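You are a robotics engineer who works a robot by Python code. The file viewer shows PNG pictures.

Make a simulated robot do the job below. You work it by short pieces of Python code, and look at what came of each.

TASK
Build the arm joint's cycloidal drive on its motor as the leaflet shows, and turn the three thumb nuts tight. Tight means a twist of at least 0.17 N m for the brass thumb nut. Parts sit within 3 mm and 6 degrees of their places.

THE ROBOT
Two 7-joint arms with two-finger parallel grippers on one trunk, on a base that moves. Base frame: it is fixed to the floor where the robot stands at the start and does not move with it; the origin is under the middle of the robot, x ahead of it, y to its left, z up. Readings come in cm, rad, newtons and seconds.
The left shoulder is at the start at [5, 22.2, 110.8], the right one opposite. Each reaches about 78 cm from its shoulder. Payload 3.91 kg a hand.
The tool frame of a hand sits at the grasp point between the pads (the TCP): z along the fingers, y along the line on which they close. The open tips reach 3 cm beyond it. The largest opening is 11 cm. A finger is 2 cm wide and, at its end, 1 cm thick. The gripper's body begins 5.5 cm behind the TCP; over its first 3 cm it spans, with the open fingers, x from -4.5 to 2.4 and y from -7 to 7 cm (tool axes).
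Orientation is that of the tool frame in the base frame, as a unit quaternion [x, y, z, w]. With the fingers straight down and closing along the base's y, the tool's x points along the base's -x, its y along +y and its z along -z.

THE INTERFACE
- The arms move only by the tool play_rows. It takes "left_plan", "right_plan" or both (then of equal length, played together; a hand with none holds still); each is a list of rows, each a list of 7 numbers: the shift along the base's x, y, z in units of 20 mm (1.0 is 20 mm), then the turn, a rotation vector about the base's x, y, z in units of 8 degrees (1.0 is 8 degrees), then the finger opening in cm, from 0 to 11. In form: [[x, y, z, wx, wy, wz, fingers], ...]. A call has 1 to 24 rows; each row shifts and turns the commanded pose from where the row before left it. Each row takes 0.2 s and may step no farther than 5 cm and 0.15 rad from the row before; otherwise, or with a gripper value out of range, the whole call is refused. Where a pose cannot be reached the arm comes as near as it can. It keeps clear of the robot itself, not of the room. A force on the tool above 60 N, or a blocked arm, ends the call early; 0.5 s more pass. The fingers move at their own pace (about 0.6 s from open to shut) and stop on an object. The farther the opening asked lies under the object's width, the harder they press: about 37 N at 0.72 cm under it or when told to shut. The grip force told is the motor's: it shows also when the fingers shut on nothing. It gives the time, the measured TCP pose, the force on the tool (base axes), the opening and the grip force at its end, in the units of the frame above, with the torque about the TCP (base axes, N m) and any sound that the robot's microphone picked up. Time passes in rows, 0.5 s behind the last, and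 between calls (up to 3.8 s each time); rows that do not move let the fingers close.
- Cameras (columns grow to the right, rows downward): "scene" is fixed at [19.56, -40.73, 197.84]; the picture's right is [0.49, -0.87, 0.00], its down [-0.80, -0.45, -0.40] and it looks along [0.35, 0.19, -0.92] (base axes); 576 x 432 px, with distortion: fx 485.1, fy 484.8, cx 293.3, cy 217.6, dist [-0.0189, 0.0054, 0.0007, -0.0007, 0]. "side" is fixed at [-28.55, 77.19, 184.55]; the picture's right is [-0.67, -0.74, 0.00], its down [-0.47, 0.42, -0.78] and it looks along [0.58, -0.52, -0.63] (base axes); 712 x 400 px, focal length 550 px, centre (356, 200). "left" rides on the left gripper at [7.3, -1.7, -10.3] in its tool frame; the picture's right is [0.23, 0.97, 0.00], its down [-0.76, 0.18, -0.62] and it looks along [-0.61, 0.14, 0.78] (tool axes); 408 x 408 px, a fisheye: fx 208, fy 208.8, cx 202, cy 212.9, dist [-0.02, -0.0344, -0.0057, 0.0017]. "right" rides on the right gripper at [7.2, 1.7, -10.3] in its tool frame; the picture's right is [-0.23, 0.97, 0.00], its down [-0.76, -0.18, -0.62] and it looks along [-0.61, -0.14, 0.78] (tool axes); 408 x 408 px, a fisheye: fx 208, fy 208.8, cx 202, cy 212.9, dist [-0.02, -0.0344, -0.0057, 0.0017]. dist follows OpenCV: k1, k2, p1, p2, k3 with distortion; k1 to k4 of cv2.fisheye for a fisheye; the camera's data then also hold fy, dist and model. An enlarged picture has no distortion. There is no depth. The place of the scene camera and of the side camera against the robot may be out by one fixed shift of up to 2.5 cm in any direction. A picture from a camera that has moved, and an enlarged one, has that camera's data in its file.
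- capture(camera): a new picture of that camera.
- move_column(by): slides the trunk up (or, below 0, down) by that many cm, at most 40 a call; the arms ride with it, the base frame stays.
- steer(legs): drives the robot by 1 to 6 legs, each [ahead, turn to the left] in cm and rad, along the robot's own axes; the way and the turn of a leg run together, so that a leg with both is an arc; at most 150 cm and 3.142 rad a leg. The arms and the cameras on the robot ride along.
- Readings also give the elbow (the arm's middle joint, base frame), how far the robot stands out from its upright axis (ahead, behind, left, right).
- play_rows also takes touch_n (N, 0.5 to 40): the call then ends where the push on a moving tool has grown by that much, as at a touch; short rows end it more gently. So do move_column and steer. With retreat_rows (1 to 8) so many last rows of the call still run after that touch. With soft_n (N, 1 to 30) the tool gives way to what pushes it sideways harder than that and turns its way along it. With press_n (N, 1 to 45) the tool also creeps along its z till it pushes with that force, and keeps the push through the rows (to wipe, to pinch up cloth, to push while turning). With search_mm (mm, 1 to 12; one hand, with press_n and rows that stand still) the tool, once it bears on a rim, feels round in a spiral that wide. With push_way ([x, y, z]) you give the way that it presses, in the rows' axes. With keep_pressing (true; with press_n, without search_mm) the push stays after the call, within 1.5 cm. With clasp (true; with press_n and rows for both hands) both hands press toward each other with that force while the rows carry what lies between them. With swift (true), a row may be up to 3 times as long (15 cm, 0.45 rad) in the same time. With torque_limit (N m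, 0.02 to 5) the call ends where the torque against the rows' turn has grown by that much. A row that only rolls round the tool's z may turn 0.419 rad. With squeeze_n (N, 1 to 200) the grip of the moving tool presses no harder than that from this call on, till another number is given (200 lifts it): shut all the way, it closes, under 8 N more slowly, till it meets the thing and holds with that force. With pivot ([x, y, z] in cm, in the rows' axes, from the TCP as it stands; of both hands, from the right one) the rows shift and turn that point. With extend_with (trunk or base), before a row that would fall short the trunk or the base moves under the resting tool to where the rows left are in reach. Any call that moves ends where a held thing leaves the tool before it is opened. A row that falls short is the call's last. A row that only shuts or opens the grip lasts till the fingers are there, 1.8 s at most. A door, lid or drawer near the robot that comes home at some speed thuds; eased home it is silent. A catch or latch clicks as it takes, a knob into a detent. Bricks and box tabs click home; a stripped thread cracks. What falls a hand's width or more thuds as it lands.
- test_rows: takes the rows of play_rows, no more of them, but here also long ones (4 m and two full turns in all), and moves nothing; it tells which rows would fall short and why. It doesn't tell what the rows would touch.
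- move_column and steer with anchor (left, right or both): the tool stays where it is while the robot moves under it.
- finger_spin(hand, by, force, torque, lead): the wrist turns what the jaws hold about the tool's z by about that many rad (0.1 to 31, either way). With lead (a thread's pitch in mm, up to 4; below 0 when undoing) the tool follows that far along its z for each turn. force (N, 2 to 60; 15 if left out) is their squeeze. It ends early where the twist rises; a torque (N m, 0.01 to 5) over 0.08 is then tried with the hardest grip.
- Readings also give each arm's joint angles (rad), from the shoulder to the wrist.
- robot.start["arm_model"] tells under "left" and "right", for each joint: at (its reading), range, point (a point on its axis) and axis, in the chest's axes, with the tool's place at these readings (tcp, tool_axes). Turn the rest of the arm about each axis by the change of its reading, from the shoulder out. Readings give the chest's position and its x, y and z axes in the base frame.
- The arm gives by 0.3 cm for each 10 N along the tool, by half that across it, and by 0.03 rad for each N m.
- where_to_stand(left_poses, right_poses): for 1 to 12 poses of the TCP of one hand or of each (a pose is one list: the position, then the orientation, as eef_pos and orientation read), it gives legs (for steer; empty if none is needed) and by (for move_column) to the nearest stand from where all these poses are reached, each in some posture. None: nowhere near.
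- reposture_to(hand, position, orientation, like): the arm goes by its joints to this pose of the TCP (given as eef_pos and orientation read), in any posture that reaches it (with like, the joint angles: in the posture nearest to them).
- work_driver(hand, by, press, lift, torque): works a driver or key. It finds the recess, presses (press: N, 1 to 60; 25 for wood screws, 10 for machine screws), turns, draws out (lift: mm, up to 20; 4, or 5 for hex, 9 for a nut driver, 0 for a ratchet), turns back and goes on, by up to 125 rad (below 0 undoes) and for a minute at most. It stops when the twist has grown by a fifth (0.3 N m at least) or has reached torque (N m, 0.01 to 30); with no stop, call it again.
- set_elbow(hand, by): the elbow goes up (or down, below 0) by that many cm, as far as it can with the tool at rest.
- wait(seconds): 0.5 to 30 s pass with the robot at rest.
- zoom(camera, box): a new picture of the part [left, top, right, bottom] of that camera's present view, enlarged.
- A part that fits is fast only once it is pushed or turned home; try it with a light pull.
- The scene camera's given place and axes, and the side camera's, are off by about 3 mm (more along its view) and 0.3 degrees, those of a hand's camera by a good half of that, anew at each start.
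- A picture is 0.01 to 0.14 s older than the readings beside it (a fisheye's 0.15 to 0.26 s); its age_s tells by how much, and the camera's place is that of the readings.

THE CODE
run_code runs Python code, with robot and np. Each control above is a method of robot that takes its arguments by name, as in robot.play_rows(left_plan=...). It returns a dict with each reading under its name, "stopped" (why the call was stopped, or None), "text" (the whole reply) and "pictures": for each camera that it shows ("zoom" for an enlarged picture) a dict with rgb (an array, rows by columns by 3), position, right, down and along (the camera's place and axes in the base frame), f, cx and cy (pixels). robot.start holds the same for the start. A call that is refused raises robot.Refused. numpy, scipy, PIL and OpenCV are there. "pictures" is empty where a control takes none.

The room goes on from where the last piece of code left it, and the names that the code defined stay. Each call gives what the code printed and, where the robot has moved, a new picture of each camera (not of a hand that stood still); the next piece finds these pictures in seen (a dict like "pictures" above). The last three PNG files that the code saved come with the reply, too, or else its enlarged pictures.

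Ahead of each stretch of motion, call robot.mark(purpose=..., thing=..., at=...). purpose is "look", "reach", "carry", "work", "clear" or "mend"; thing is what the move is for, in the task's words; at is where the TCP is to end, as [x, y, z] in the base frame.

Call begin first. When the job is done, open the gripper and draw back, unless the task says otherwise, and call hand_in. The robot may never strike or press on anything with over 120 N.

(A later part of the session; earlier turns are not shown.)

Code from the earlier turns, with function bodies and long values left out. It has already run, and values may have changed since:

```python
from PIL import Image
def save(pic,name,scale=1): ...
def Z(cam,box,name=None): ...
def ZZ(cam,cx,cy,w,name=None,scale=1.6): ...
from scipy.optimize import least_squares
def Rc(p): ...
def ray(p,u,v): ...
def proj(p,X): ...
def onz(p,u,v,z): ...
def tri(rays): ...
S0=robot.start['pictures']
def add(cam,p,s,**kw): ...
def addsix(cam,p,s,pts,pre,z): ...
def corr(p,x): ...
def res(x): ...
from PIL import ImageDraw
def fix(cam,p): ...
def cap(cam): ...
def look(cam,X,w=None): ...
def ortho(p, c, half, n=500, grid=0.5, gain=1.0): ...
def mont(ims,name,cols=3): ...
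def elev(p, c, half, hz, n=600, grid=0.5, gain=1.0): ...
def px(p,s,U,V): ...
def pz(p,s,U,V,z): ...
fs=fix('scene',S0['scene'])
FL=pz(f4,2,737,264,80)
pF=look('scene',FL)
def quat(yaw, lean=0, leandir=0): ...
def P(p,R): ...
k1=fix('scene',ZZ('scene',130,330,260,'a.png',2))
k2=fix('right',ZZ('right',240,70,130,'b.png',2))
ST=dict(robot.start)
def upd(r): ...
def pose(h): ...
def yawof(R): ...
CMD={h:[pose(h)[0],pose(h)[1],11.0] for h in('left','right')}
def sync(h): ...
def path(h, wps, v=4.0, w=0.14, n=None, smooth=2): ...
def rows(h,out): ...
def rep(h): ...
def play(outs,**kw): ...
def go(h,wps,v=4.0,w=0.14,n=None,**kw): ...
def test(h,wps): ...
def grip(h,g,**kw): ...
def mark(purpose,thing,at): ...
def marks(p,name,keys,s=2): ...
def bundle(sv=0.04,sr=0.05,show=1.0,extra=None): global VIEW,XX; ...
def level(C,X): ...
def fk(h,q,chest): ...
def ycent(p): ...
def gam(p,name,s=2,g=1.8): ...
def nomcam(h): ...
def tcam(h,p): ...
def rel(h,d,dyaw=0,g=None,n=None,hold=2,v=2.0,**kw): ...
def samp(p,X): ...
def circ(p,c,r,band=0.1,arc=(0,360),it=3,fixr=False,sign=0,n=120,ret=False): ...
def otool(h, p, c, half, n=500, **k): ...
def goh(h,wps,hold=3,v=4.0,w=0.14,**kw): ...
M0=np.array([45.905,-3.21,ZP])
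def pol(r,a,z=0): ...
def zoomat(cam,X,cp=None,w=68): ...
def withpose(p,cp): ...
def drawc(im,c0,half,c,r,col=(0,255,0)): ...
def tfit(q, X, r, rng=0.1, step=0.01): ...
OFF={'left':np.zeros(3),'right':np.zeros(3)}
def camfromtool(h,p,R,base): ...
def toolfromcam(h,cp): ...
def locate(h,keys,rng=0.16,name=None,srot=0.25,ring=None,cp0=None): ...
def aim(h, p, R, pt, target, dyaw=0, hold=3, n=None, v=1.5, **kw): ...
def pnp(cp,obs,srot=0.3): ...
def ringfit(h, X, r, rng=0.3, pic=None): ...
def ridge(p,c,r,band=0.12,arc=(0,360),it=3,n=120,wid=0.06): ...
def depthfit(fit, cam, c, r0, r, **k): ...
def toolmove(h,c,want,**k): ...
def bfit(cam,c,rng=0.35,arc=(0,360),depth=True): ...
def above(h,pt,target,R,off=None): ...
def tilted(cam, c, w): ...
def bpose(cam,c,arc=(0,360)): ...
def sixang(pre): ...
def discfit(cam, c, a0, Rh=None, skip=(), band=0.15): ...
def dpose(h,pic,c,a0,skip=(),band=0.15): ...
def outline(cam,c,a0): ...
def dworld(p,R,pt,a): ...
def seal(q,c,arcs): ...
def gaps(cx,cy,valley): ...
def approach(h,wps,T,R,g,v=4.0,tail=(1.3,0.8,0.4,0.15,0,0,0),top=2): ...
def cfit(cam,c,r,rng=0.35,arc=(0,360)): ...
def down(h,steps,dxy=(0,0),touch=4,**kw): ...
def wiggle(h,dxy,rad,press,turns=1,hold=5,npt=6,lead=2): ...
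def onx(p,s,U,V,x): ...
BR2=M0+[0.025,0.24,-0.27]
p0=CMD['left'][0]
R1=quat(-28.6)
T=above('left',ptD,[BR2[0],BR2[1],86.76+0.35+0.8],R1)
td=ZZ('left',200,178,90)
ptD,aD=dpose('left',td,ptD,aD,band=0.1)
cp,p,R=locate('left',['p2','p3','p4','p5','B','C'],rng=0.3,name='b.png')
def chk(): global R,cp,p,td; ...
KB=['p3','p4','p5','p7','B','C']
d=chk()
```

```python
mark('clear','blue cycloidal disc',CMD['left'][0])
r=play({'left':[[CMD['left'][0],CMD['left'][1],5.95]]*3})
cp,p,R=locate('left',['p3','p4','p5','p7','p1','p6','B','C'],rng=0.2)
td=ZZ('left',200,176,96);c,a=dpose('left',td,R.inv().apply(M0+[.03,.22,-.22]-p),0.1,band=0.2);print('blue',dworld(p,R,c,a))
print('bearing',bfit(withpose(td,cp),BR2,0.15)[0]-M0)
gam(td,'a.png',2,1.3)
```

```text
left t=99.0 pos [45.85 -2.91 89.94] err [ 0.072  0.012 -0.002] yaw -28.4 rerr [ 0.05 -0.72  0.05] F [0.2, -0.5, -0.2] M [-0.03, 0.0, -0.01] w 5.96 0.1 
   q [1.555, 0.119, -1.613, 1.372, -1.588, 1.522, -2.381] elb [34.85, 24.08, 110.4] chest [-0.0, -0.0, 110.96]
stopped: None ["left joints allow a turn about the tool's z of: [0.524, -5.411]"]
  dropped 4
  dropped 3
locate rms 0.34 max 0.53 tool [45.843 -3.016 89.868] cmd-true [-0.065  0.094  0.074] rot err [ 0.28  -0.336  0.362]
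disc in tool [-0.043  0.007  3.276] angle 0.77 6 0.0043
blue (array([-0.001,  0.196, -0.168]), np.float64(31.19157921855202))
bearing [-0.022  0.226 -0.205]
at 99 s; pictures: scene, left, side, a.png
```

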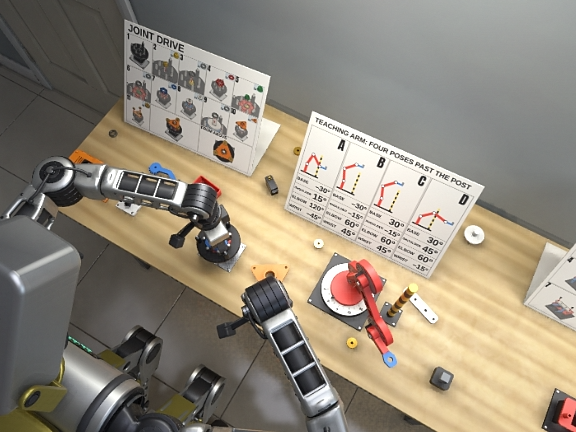

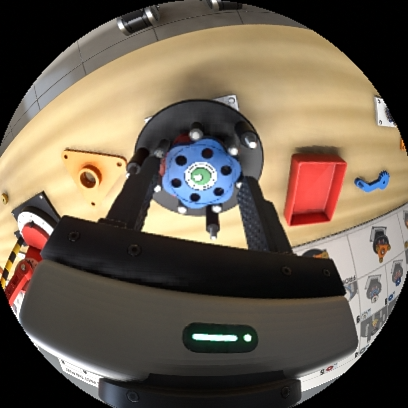

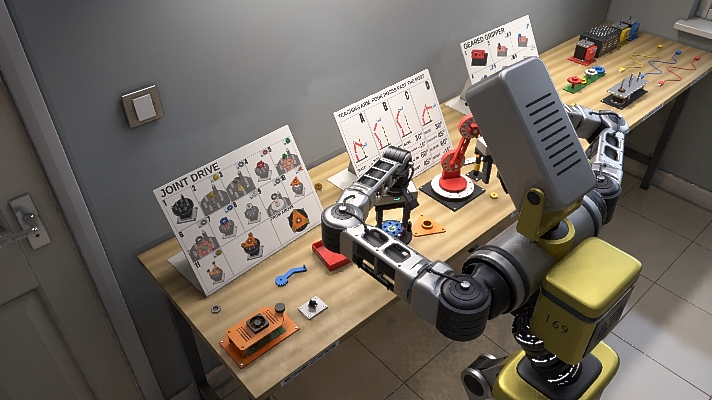

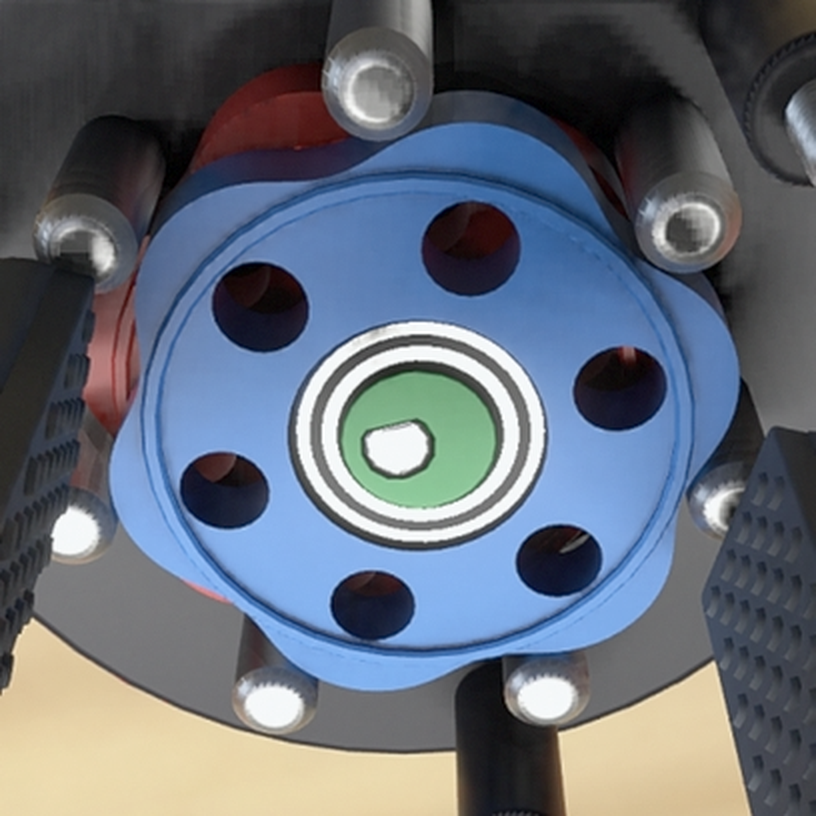

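```python
def boxedges(lo,hi):
    c=np.array([[x,y,z] for x in(lo[0],hi[0]) for y in(lo[1],hi[1]) for z in(lo[2],hi[2])],float)
    return [(c[i],c[j]) for i in range(8) for j in range(i+1,8) if bin(i^j).count('1')==1]
def overlay(q,segs,s=2,name=None,col=(0,255,0)):
    im=Image.fromarray((255*(np.asarray(q['rgb'])/255.)**(1/1.3)).astype(np.uint8));im=im.resize((int(im.width*s),int(im.height*s)),Image.LANCZOS);d=ImageDraw.Draw(im)
    for a,b in segs:
        u=(proj(q,[a,b])+.5)*s-.5;d.line(list(u.ravel()),fill=col)
    if name:im.save(name)
    return im
def ringsegs(c,ax,r,n=16):
    ax=np.array(ax,float);ax/=np.linalg.norm(ax);u=np.cross(ax,[.3,.5,.8]);u/=np.linalg.norm(u);v=np.cross(ax,u)
    P_=[np.array(c)+r*(np.cos(t)*u+np.sin(t)*v) for t in np.linspace(0,2*np.pi,n+1)];return list(zip(P_[:-1],P_[1:]))
def handsegs(h):
    p=CMD[h][0]-OFF[h];R=CMD[h][1];s=-1 if h=='left' else 1
    E=boxedges([-4.5,-5.5,-9.5],[2.4,5.5,-5.5])+boxedges([6.6,s*1.9-1.4,-12.9],[9.6,s*1.9+1.4,-9.7])+ringsegs([0,0,-11],[0,0,1],3.7)
    E=[(p+R.apply(a),p+R.apply(b)) for a,b in E]
    _,_,J,TT=fk(h,ST[h+'_joint angles'],np.array(ST['chest position']));ax=TT[5][0].apply(robot.start['arm_model'][h]['axis'][5])
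    for o in(-4,4):E+=ringsegs(J[5]+o*ax,ax,3.8)
    ax=TT[3][0].apply(robot.start['arm_model'][h]['axis'][3])
    for o in(-5,5):E+=ringsegs(J[3]+o*ax,ax,5)
    return E
pc=CMD['left'][0]+[0,0,12]
overlay(look('scene',pc,150),handsegs('left'),2,'a.png');overlay(look('side',pc,170),handsegs('left'),1.7,'b.png')
overlay(look('scene',CMD['right'][0]+[0,0,12],150),handsegs('right'),2,'c.png')
print('foot L',pz(k2,2,316,492,3),'knee',tri([px(k1,2,650,450),px(k2,2,290,380)]))
fr=fix('right',S0['right']);print('feet',onz(fr,314,100,3),onz(fr,119,137,3), onz(fs,408,417,3),'wheels',pz(k2,2,245,200,10),pz(k2,2,55,300,10))
```

```text
foot L [41.936 42.226  3.   ] knee (array([18.398,  9.365, 54.77 ]), [0.097, 0.097])
feet [41.949 44.44   3.   ] [ 41.74  -74.935   3.   ] [ 41.382 -76.261   3.   ] wheels [-8.793 18.127 10.   ] [ -5.65  -18.628  10.   ]
at 99 s; pictures: a.png, b.png, c.png
```

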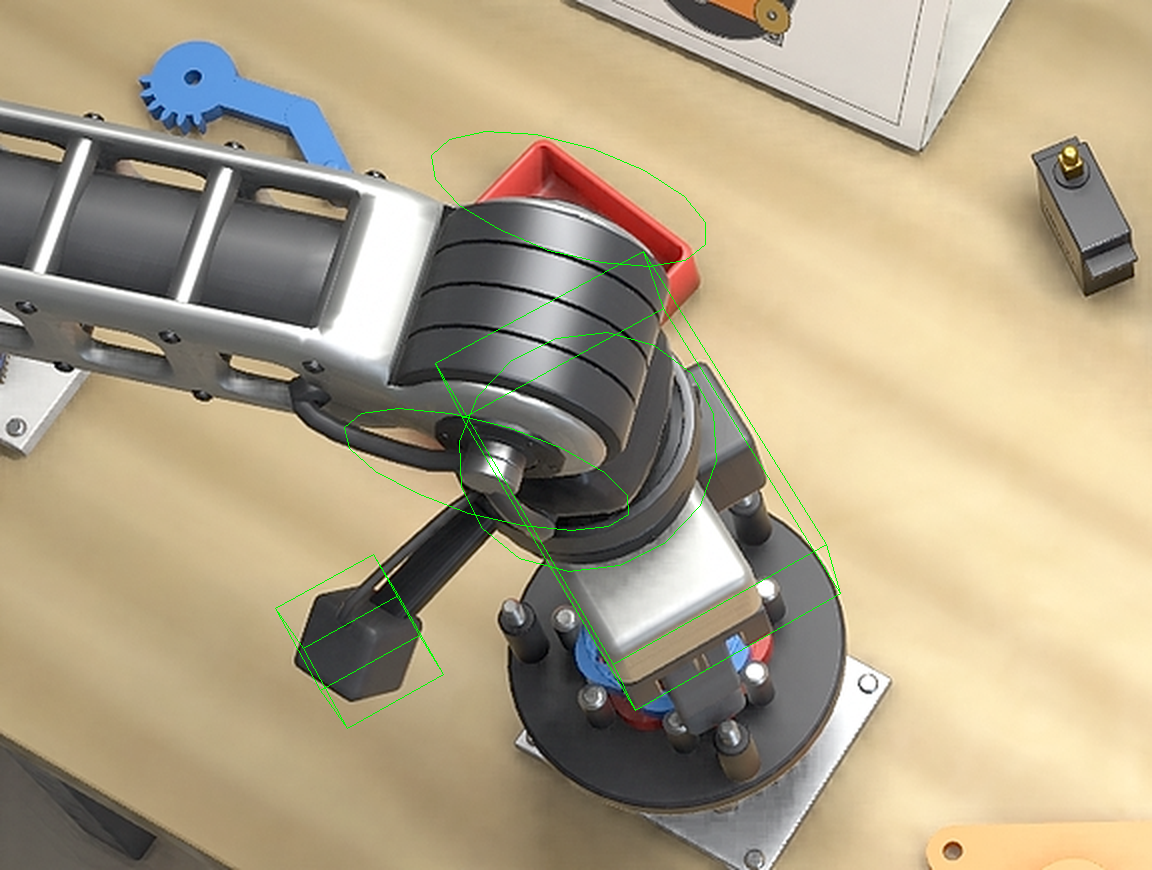

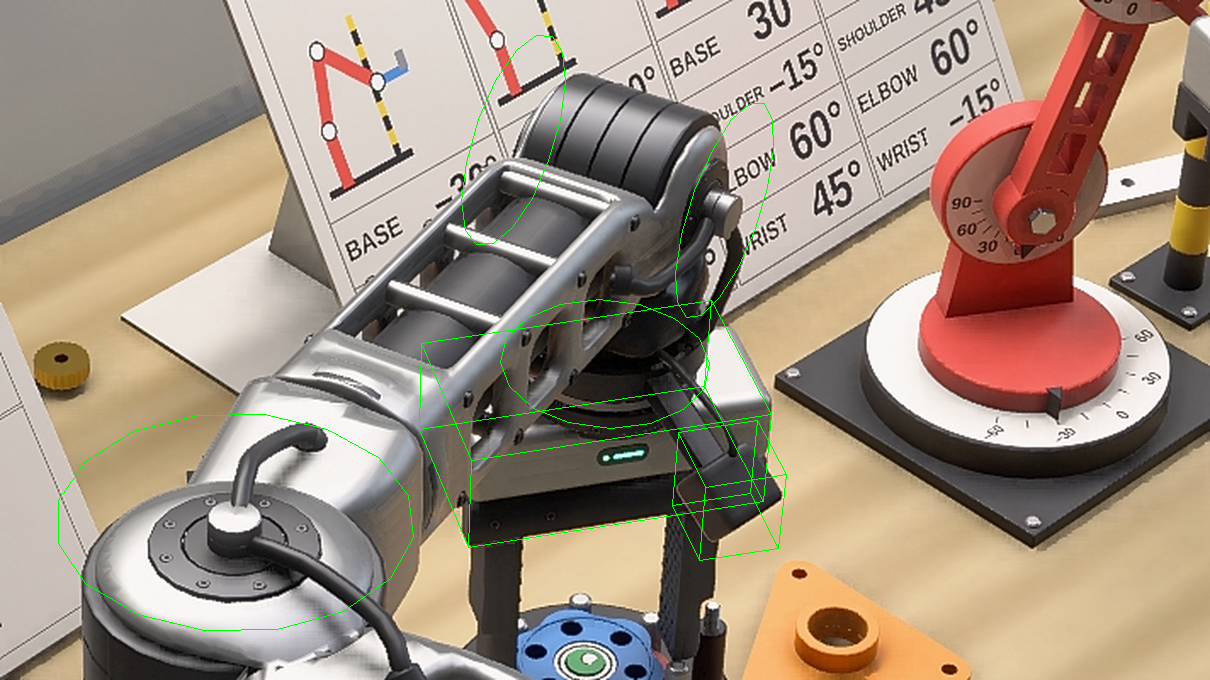

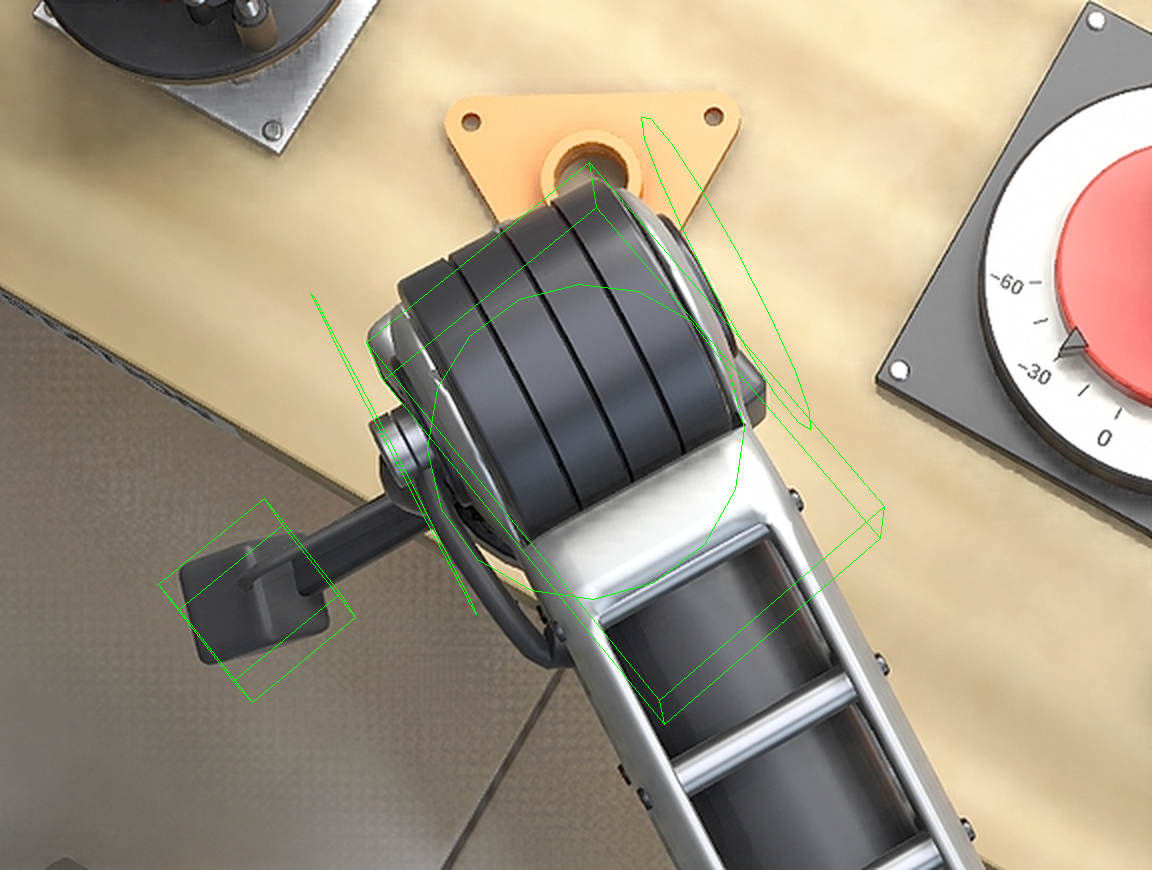

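```python
hp=fix('side',Z('side',[440,270,670,399]));gam(hp,'a.png',1.6,1.4)
cs={'L2tl':[79.3,-11,104],'L2tr':[80,-52.5,105],'L1tr':[82.7,2.7,104.7]}
ims=[];LP={}
for k,X in cs.items():
    for cn in('scene','side'):
        LP[k,cn]=look(cn,X);ims.append(ortho(LP[k,cn],X,2,300))
for X in([64.2,-11.3,77.9],[68,1.8,77.9],[65.5,-53.3,77.9]):
    for cn in('scene','side'):ims.append(ortho(look(cn,X),X,2,300))
mont(ims,'b.png',6)
N3=np.array([81.35,-5.93,79.28]);mont([ortho(look(cn,N3),N3,2,400) for cn in('scene','side')]+[ortho(look('scene',FL),[81.6,-58.7,80],3.5,400)],'c.png')
```

```text
at 99 s; pictures: a.png, b.png, c.png
```

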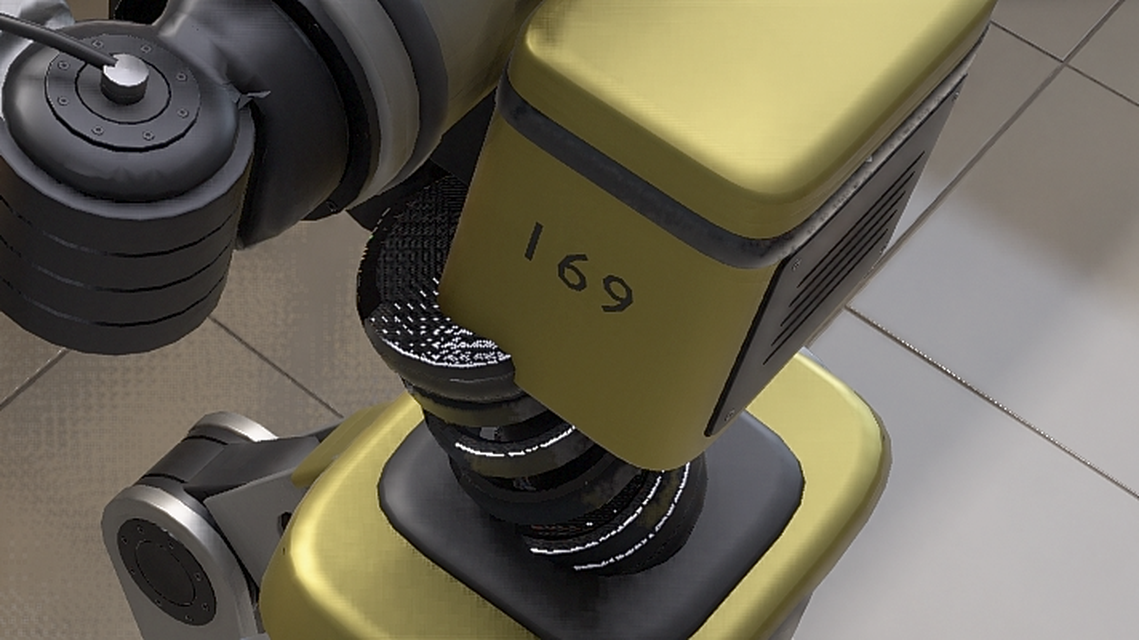

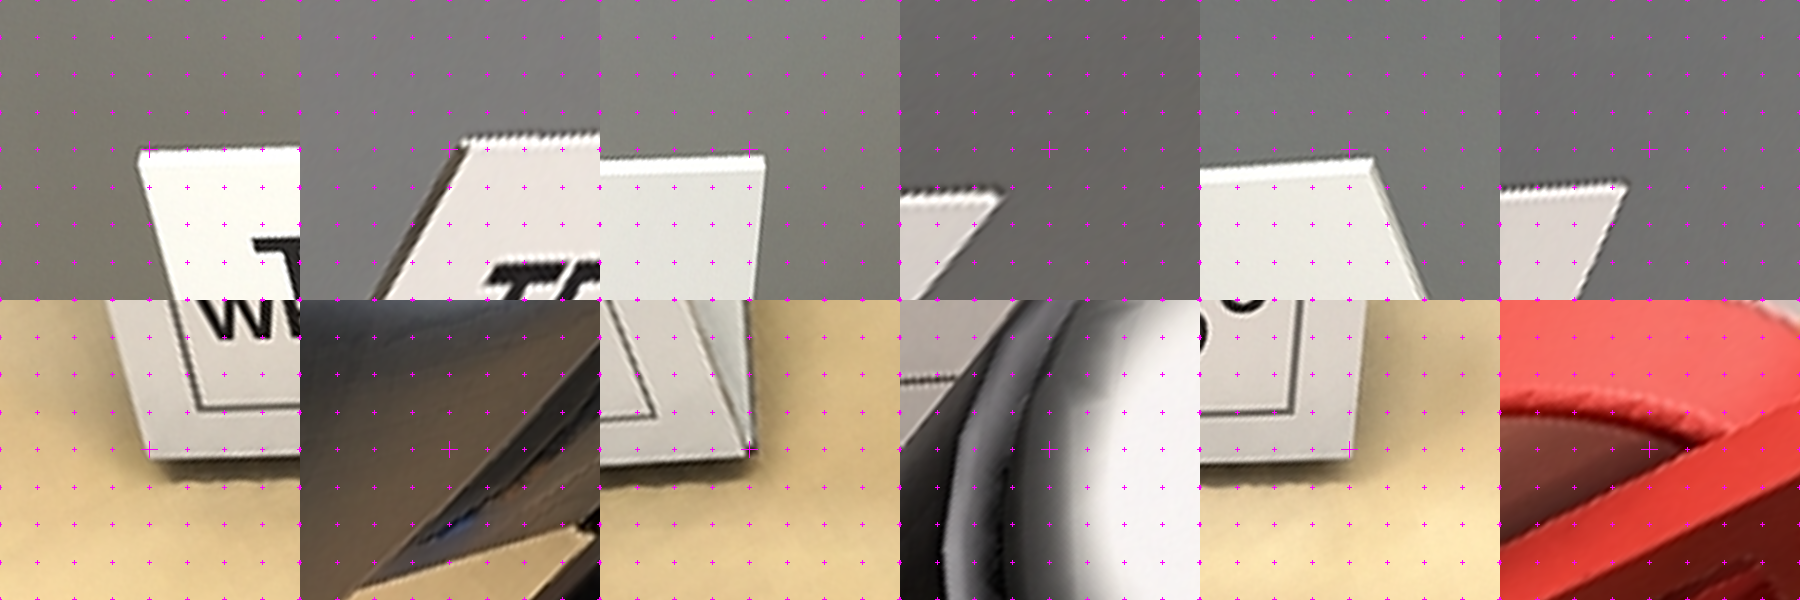

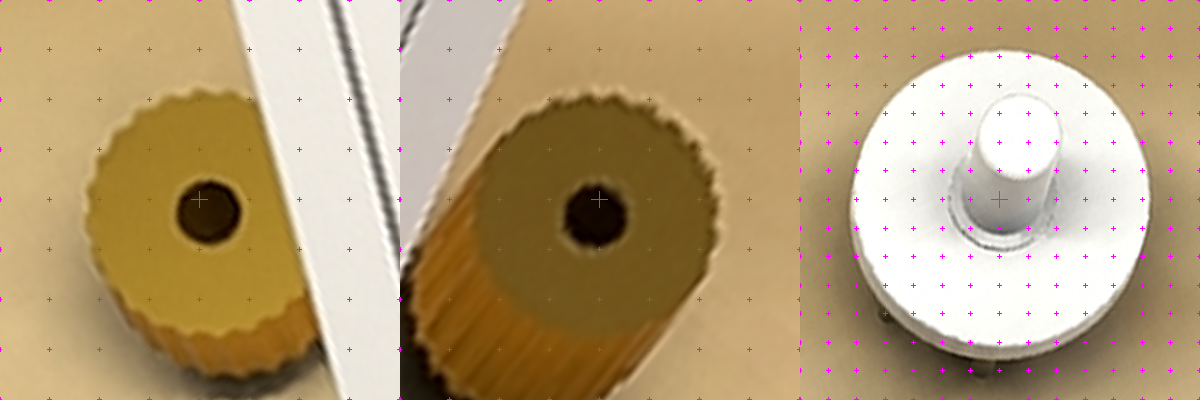

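```python
def opt(X,U,V,half=2,n=300): return np.array([X[0]-(V-n/2)/n*2*half,X[1]-(U-n/2)/n*2*half,X[2]])
def tri2(k,a,b):
    rs=[]
    for cn,uv in(('scene',a),('side',b)):
        o=LP[k,cn]['position'];d=opt(cs[k],*uv)-o;rs.append((o,d/np.linalg.norm(d)))
    return tri(rs)
L2tl=tri2('L2tl',(139,152),(163,140));L2tr=tri2('L2tr',(165,158),(103,192));L1tr=tri2('L1tr',(173,160),(127,183));print(L2tl,L2tr,L1tr)
for z in(70,75,80,85):print(z,'waist base',pz(hp,1.6,615,500,z),'hip corners',pz(hp,1.6,268,590,z),pz(hp,1.6,888,450,z),pz(hp,1.6,370,410,z))
print('knee',tri([px(hp,1.6,168,570),ray(fix('side',S0['side']),487,388)])[0],[pz(hp,1.6,168,570,z) for z in(45,50,55)])
```

```text
(array([ 79.129, -10.924, 104.228]), [0.001, 0.001]) (array([ 80.227, -52.783, 104.442]), [0.025, 0.025]) (array([ 82.867,   2.596, 104.256]), [0.002, 0.002])
70 waist base [ -5.544 -11.214  70.   ] hip corners [ 2.774  5.319 70.   ] [-13.042 -23.789  70.   ] [ 5.495 -6.669 70.   ]
75 waist base [-6.543 -7.362 75.   ] hip corners [ 1.414  8.455 75.   ] [-13.716 -19.391  75.   ] [ 4.017 -3.014 75.   ]
80 waist base [-7.542 -3.509 80.   ] hip corners [ 0.055 11.59  80.   ] [-14.39  -14.994  80.   ] [ 2.54   0.641 80.   ]
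85 waist base [-8.541  0.343 85.   ] hip corners [-1.305 14.726 85.   ] [-15.064 -10.597  85.   ] [ 1.062  4.296 85.   ]
knee [-28.589  77.654 185.344] [array([14.23 , -7.106, 45.   ]), array([12.705, -4.087, 50.   ]), array([11.179, -1.067, 55.   ])]
at 99 s; pictures: none, as the robot has not moved
```

```python
p0=CMD['left'][0]
test('left',[(p0+[0,0,5],None,0),([39,14,111],quat(0),0)]);test('right',[([38,-25,111],quat(-8),0)])
mark('clear','blue cycloidal disc',[39,14,111])
oL=path('left',[(p0+[0,0,3.5],None,5.95),(p0+[-0.5,1,8],None,5),([39,14,111],quat(0),3.6)])
oR=path('right',[([38,-25,111],quat(-8),3.4)],n=len(oL))
r=play({'left':oL,'right':oR})
print(ST['robot x, y, heading'],ST['stands out'])
q=look('scene',M0);c_=discfit(q,M0+[0,.21,-.13],31.3);print('blue',c_[0]-M0,c_[1:]);save(q,'a.png',1.5)
q=look('side',M0);c_=discfit(q,M0+[0,.21,-.13],31.3);print('blue',c_[0]-M0,c_[1:]);save(q,'b.png',1.5)
```

```text
every row is in reach
every row is in reach
left t=101.6 pos [ 39.25  14.27 110.93] err [ 0.25  0.27 -0.07] yaw -0.1 rerr [ 0.34 -0.69 -0.11] F [0.0, 0.4, 0.5] M [-0.03, -0.04, 0.03] w 3.62 0.2 
   q [2.021, 0.672, -1.497, 1.791, -1.148, 1.827, -1.958] elb [27.05, 39.22, 121.71] chest [-0.0, -0.0, 110.92]
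right t=101.6 pos [ 38.21 -25.04 110.76] err [ 0.21 -0.04 -0.24] yaw -8.3 rerr [-0.1   0.24 -0.26] F [-0.4, -0.1, -1.0] M [0.01, 0.0, 0.01] w 3.44 0.1 
   q [2.08, 0.977, -1.566, 1.852, -1.161, 1.897, -2.054] elb [20.97, -45.65, 119.84] chest [-0.0, -0.0, 110.92]
stopped: None ["left joints allow a turn about the tool's z of: [1.047, -5.411]", "right joints allow a turn about the tool's z of: [5.236, -0.873]"]
[-0.42, -0.41, -0.001] [43.7, 29.3, 45.3, 52.0]
blue [ 0.007  0.209 -0.13 ] (np.float64(31.065597364683768), np.float64(1.92543246089221), 6, np.float64(0.002))
blue [ 0.011  0.191 -0.13 ] (np.float64(31.14943163328182), np.float64(1.9252334295626108), 6, np.float64(0.0025))
at 102 s; pictures: scene, right, left, side, a.png, b.png
```

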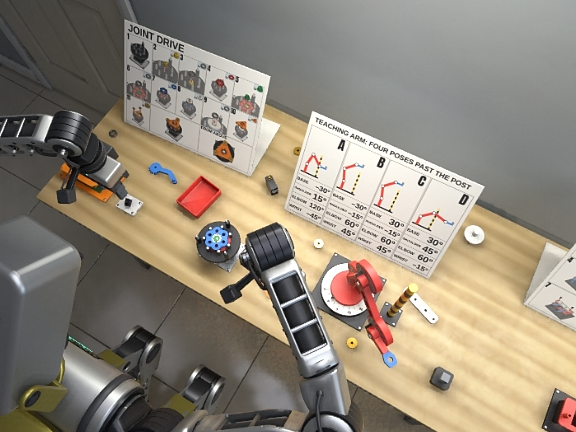

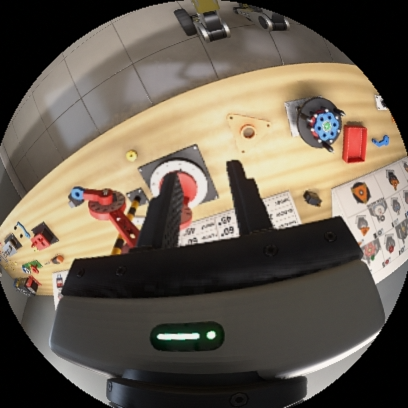

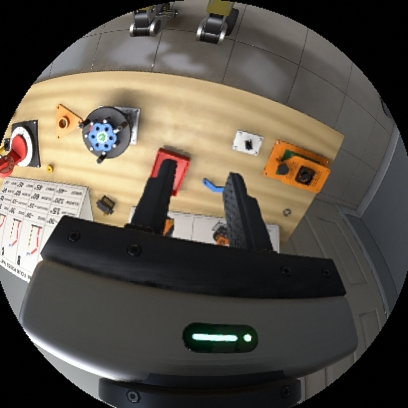

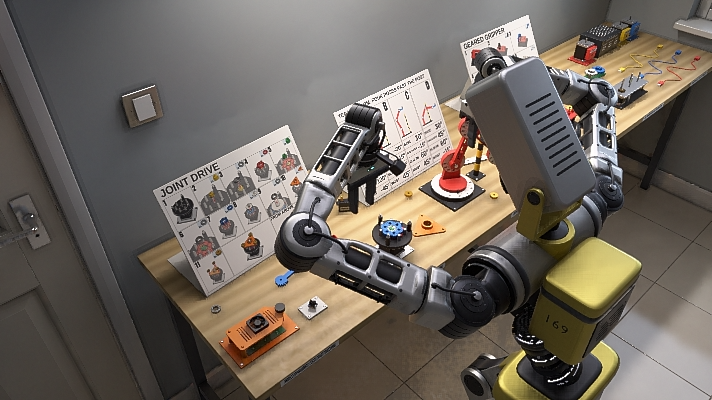

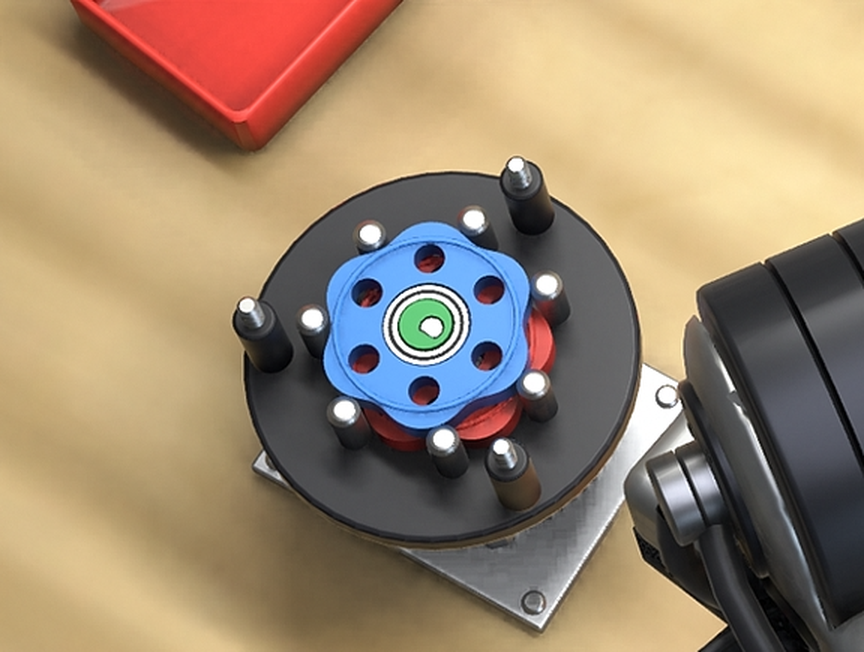

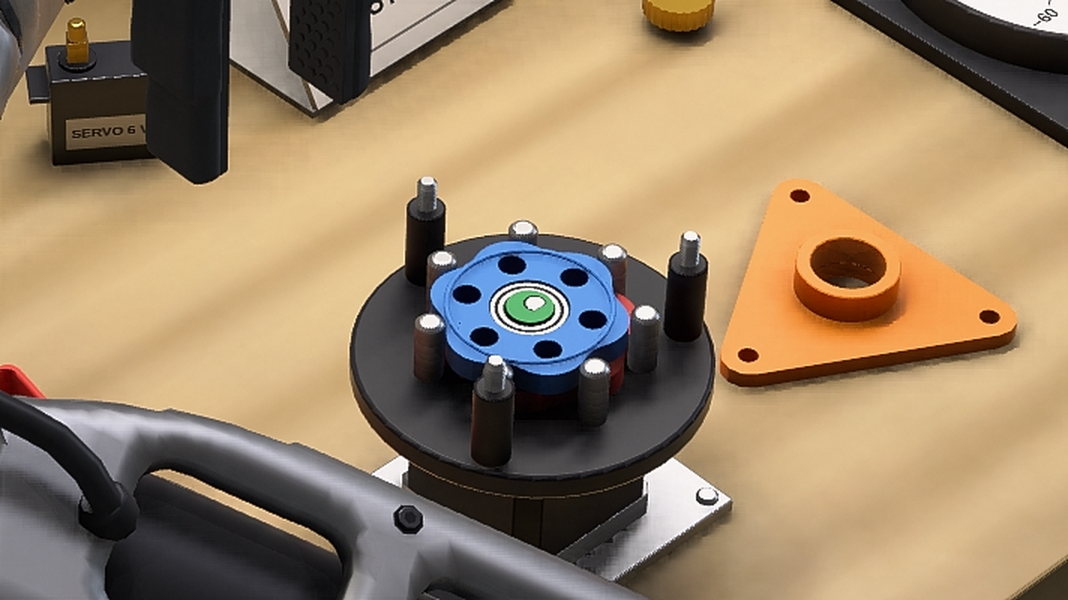

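```python
mark('reach','output flange',[81.6,-58.7,83.7])
def drive(legs):
    r=upd(robot.steer(legs=legs));print(r['stopped'],ST['robot x, y, heading'],ST['chest position'],ST['chest axes'])
    for h in('left','right'):
        sync(h);rep(h)
    return r
r=drive([[0,np.radians(-65)],[45.2,0],[0,np.radians(83)]])
```

```text
stopped in leg 2: the robot was blocked (the scanner: something stands in the base's way); the commanded pose is now the measured one [15.24, -32.78, -1.137] [15.11, -32.47, 110.91] [[0.4202, -0.9074, 0.0], [0.9074, 0.4202, 0.0], [0.0, 0.0, 1.0]]
left t=111.2 pos [ 44.61 -62.12 110.9 ] err [0. 0. 0.] yaw -65.3 rerr [0. 0. 0.] F [0.0, 0.3, -0.2] M [0.02, 0.02, -0.01] w 3.62 0.1 
   q [2.021, 0.672, -1.497, 1.791, -1.15, 1.829, -1.958] elb [61.95, -40.72, 121.75] chest [15.11, -32.47, 110.91]
right t=111.2 pos [  8.51 -77.78 110.69] err [0. 0. 0.] yaw -73.3 rerr [0. 0. 0.] F [-0.2, 0.4, -0.5] M [0.0, -0.01, -0.04] w 3.44 0.2 
   q [2.079, 0.977, -1.564, 1.854, -1.161, 1.899, -2.053] elb [-17.74, -70.6, 119.5] chest [15.11, -32.47, 110.91]
at 111 s; pictures: scene, right, left, side
```

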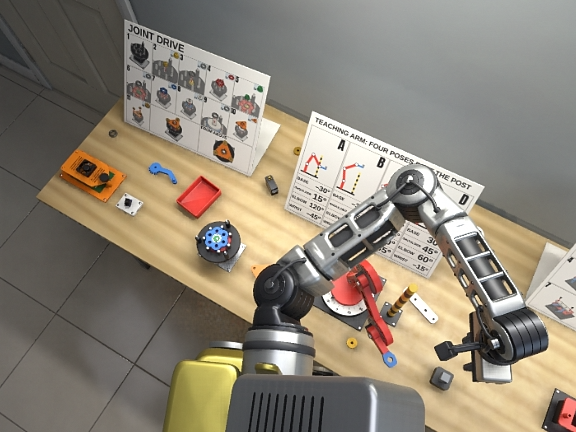

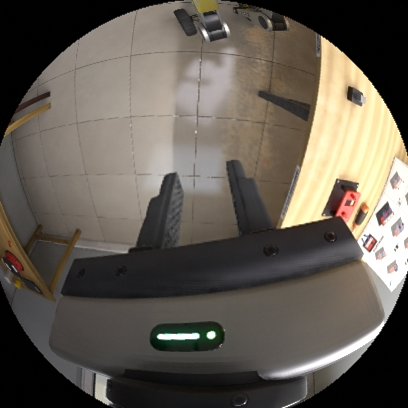

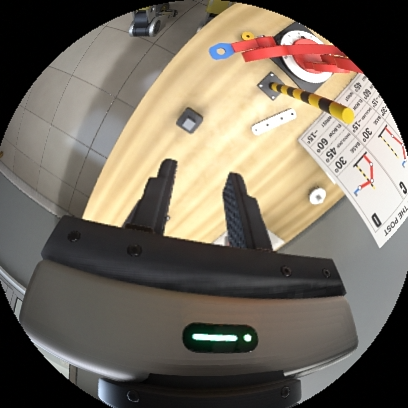

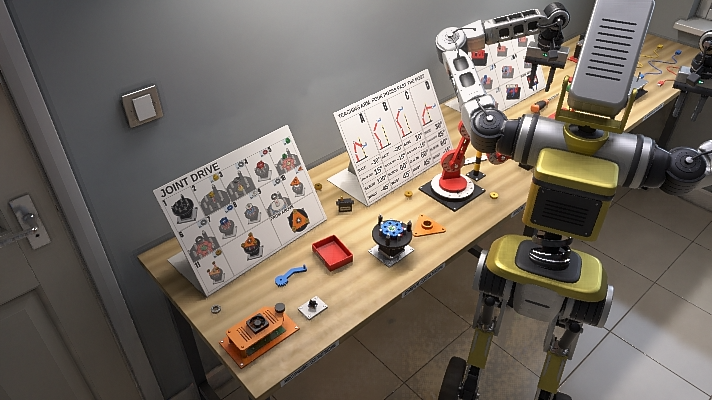

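```python
FL=np.array([81.62,-58.72,80.0])
qF=look('left',FL+[0,0,0],50);gam(qF,'a.png',2.2,1.0)
qS=look('scene',FL);
for z in(79.8,80,80.2):print(z,circ(qS,[81.62-(z-80)*.52,-58.72,z],2.6,0.2,arc=(-90,90)),circ(qF,[81.62,-58.72,z],2.6,0.4))
mont([ortho(qF,FL,3.6,600),ortho(qS,FL,3.6,600)],'b.png')
```

```text
79.8 (array([ 81.692, -58.728,  79.8  ]), 2.6274, 0.56) (array([ 81.625, -58.79 ,  79.8  ]), 2.5966, 0.49)
80 (array([ 81.585, -58.696,  80.   ]), 2.6247, 0.55) (array([ 81.888, -58.799,  80.   ]), 2.6073, 0.91)
80.2 (array([ 81.482, -58.665,  80.2  ]), 2.6186, 0.55) (array([ 81.685, -58.787,  80.2  ]), 2.5949, 0.91)
at 111 s; pictures: a.png, b.png
```

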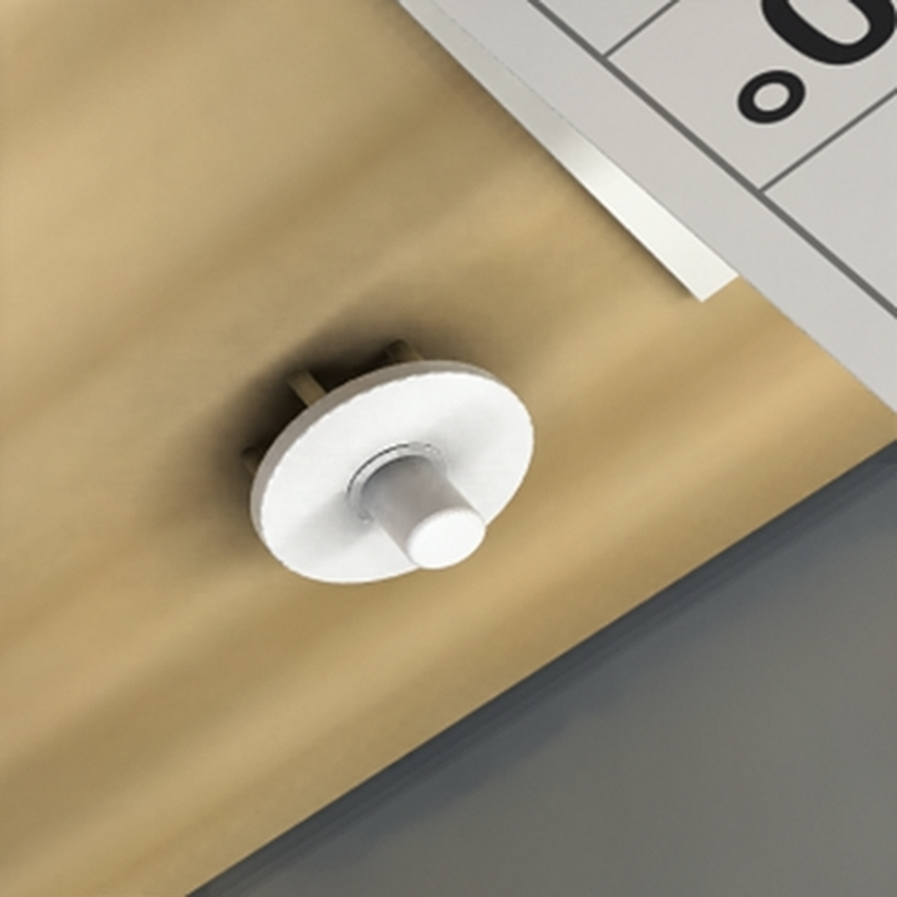

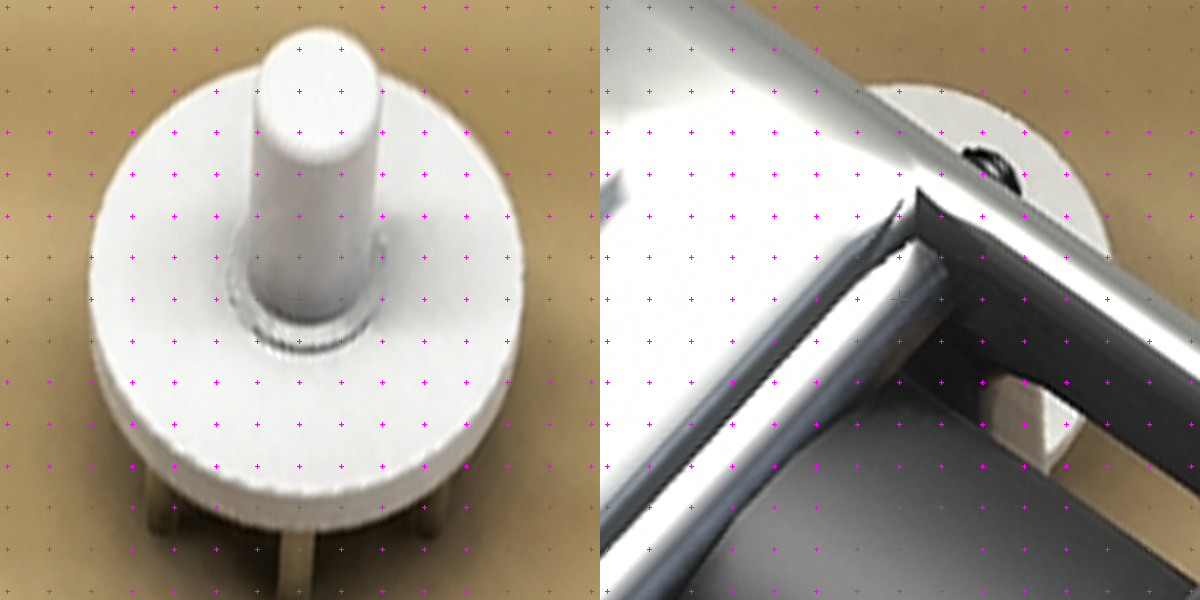

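```python
tips=np.array([pz(qF,2.2,U,V,77.92) for U,V in[(399,350),(298,382),(251,458)]]);print(tips)
s=least_squares(lambda x:np.ravel([tips[k,:2]-x[:2]-pol(1.925,x[2]+60*k)[:2] for k in range(3)]),[81.8,-58.8,120]);print(s.x,s.fun)
cF=s.x[:2]
def zat(o,d,c): 
    t=((c-o[:2])@d[:2])/(d[:2]@d[:2]);return o+d*t
o=qF['position'];d=np.array([81.888,-58.799,80.])-o;print('disc top',zat(o,d,cF),'shaft top',zat(*px(qF,2.2,446,538),cF))
print('scene pins',[pz(fix('scene',pF['raw']),2,U,V,77.92)-[81.55,-58.69,0] for U,V in[(514,536),(457,464)]])
r=drive([[0,np.radians(93)]])
```

```text
[[ 81.029 -57.106  77.92 ]
 [ 80.075 -58.827  77.92 ]
 [ 81.009 -60.509  77.92 ]]
[ 81.988 -58.818 119.812] [-0.002  0.042  0.013 -0.015 -0.011 -0.027]
disc top [ 81.989 -58.805  79.901] shaft top [ 81.989 -58.795  81.934]
scene pins [array([-1.842, -0.022, 77.92 ]), array([-0.875,  1.712, 77.92 ])]
None [15.05, -32.23, 0.46] [15.1, -32.46, 110.91] [[0.8966, 0.4428, 0.0], [-0.4428, 0.8966, -0.0002], [-0.0001, 0.0002, 1.0]]
left t=115.4 pos [ 43.81  -2.29 110.84] err [0. 0. 0.] yaw 26.1 rerr [0. 0. 0.] F [0.2, -1.2, 0.6] M [-0.04, 0.01, 0.0] w 3.62 0.1 
   q [2.019, 0.674, -1.496, 1.791, -1.15, 1.829, -1.958] elb [21.85, 14.69, 121.59] chest [15.1, -32.46, 110.91]
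right t=115.4 pos [ 60.33 -37.98 110.64] err [0. 0. 0.] yaw 17.9 rerr [0. 0. 0.] F [-0.3, 0.4, -0.3] M [-0.04, 0.01, 0.04] w 3.44 0.1 
   q [2.077, 0.976, -1.562, 1.852, -1.162, 1.899, -2.053] elb [54.4, -64.28, 119.84] chest [15.1, -32.46, 110.91]
at 115 s; pictures: scene, right, left, side
```

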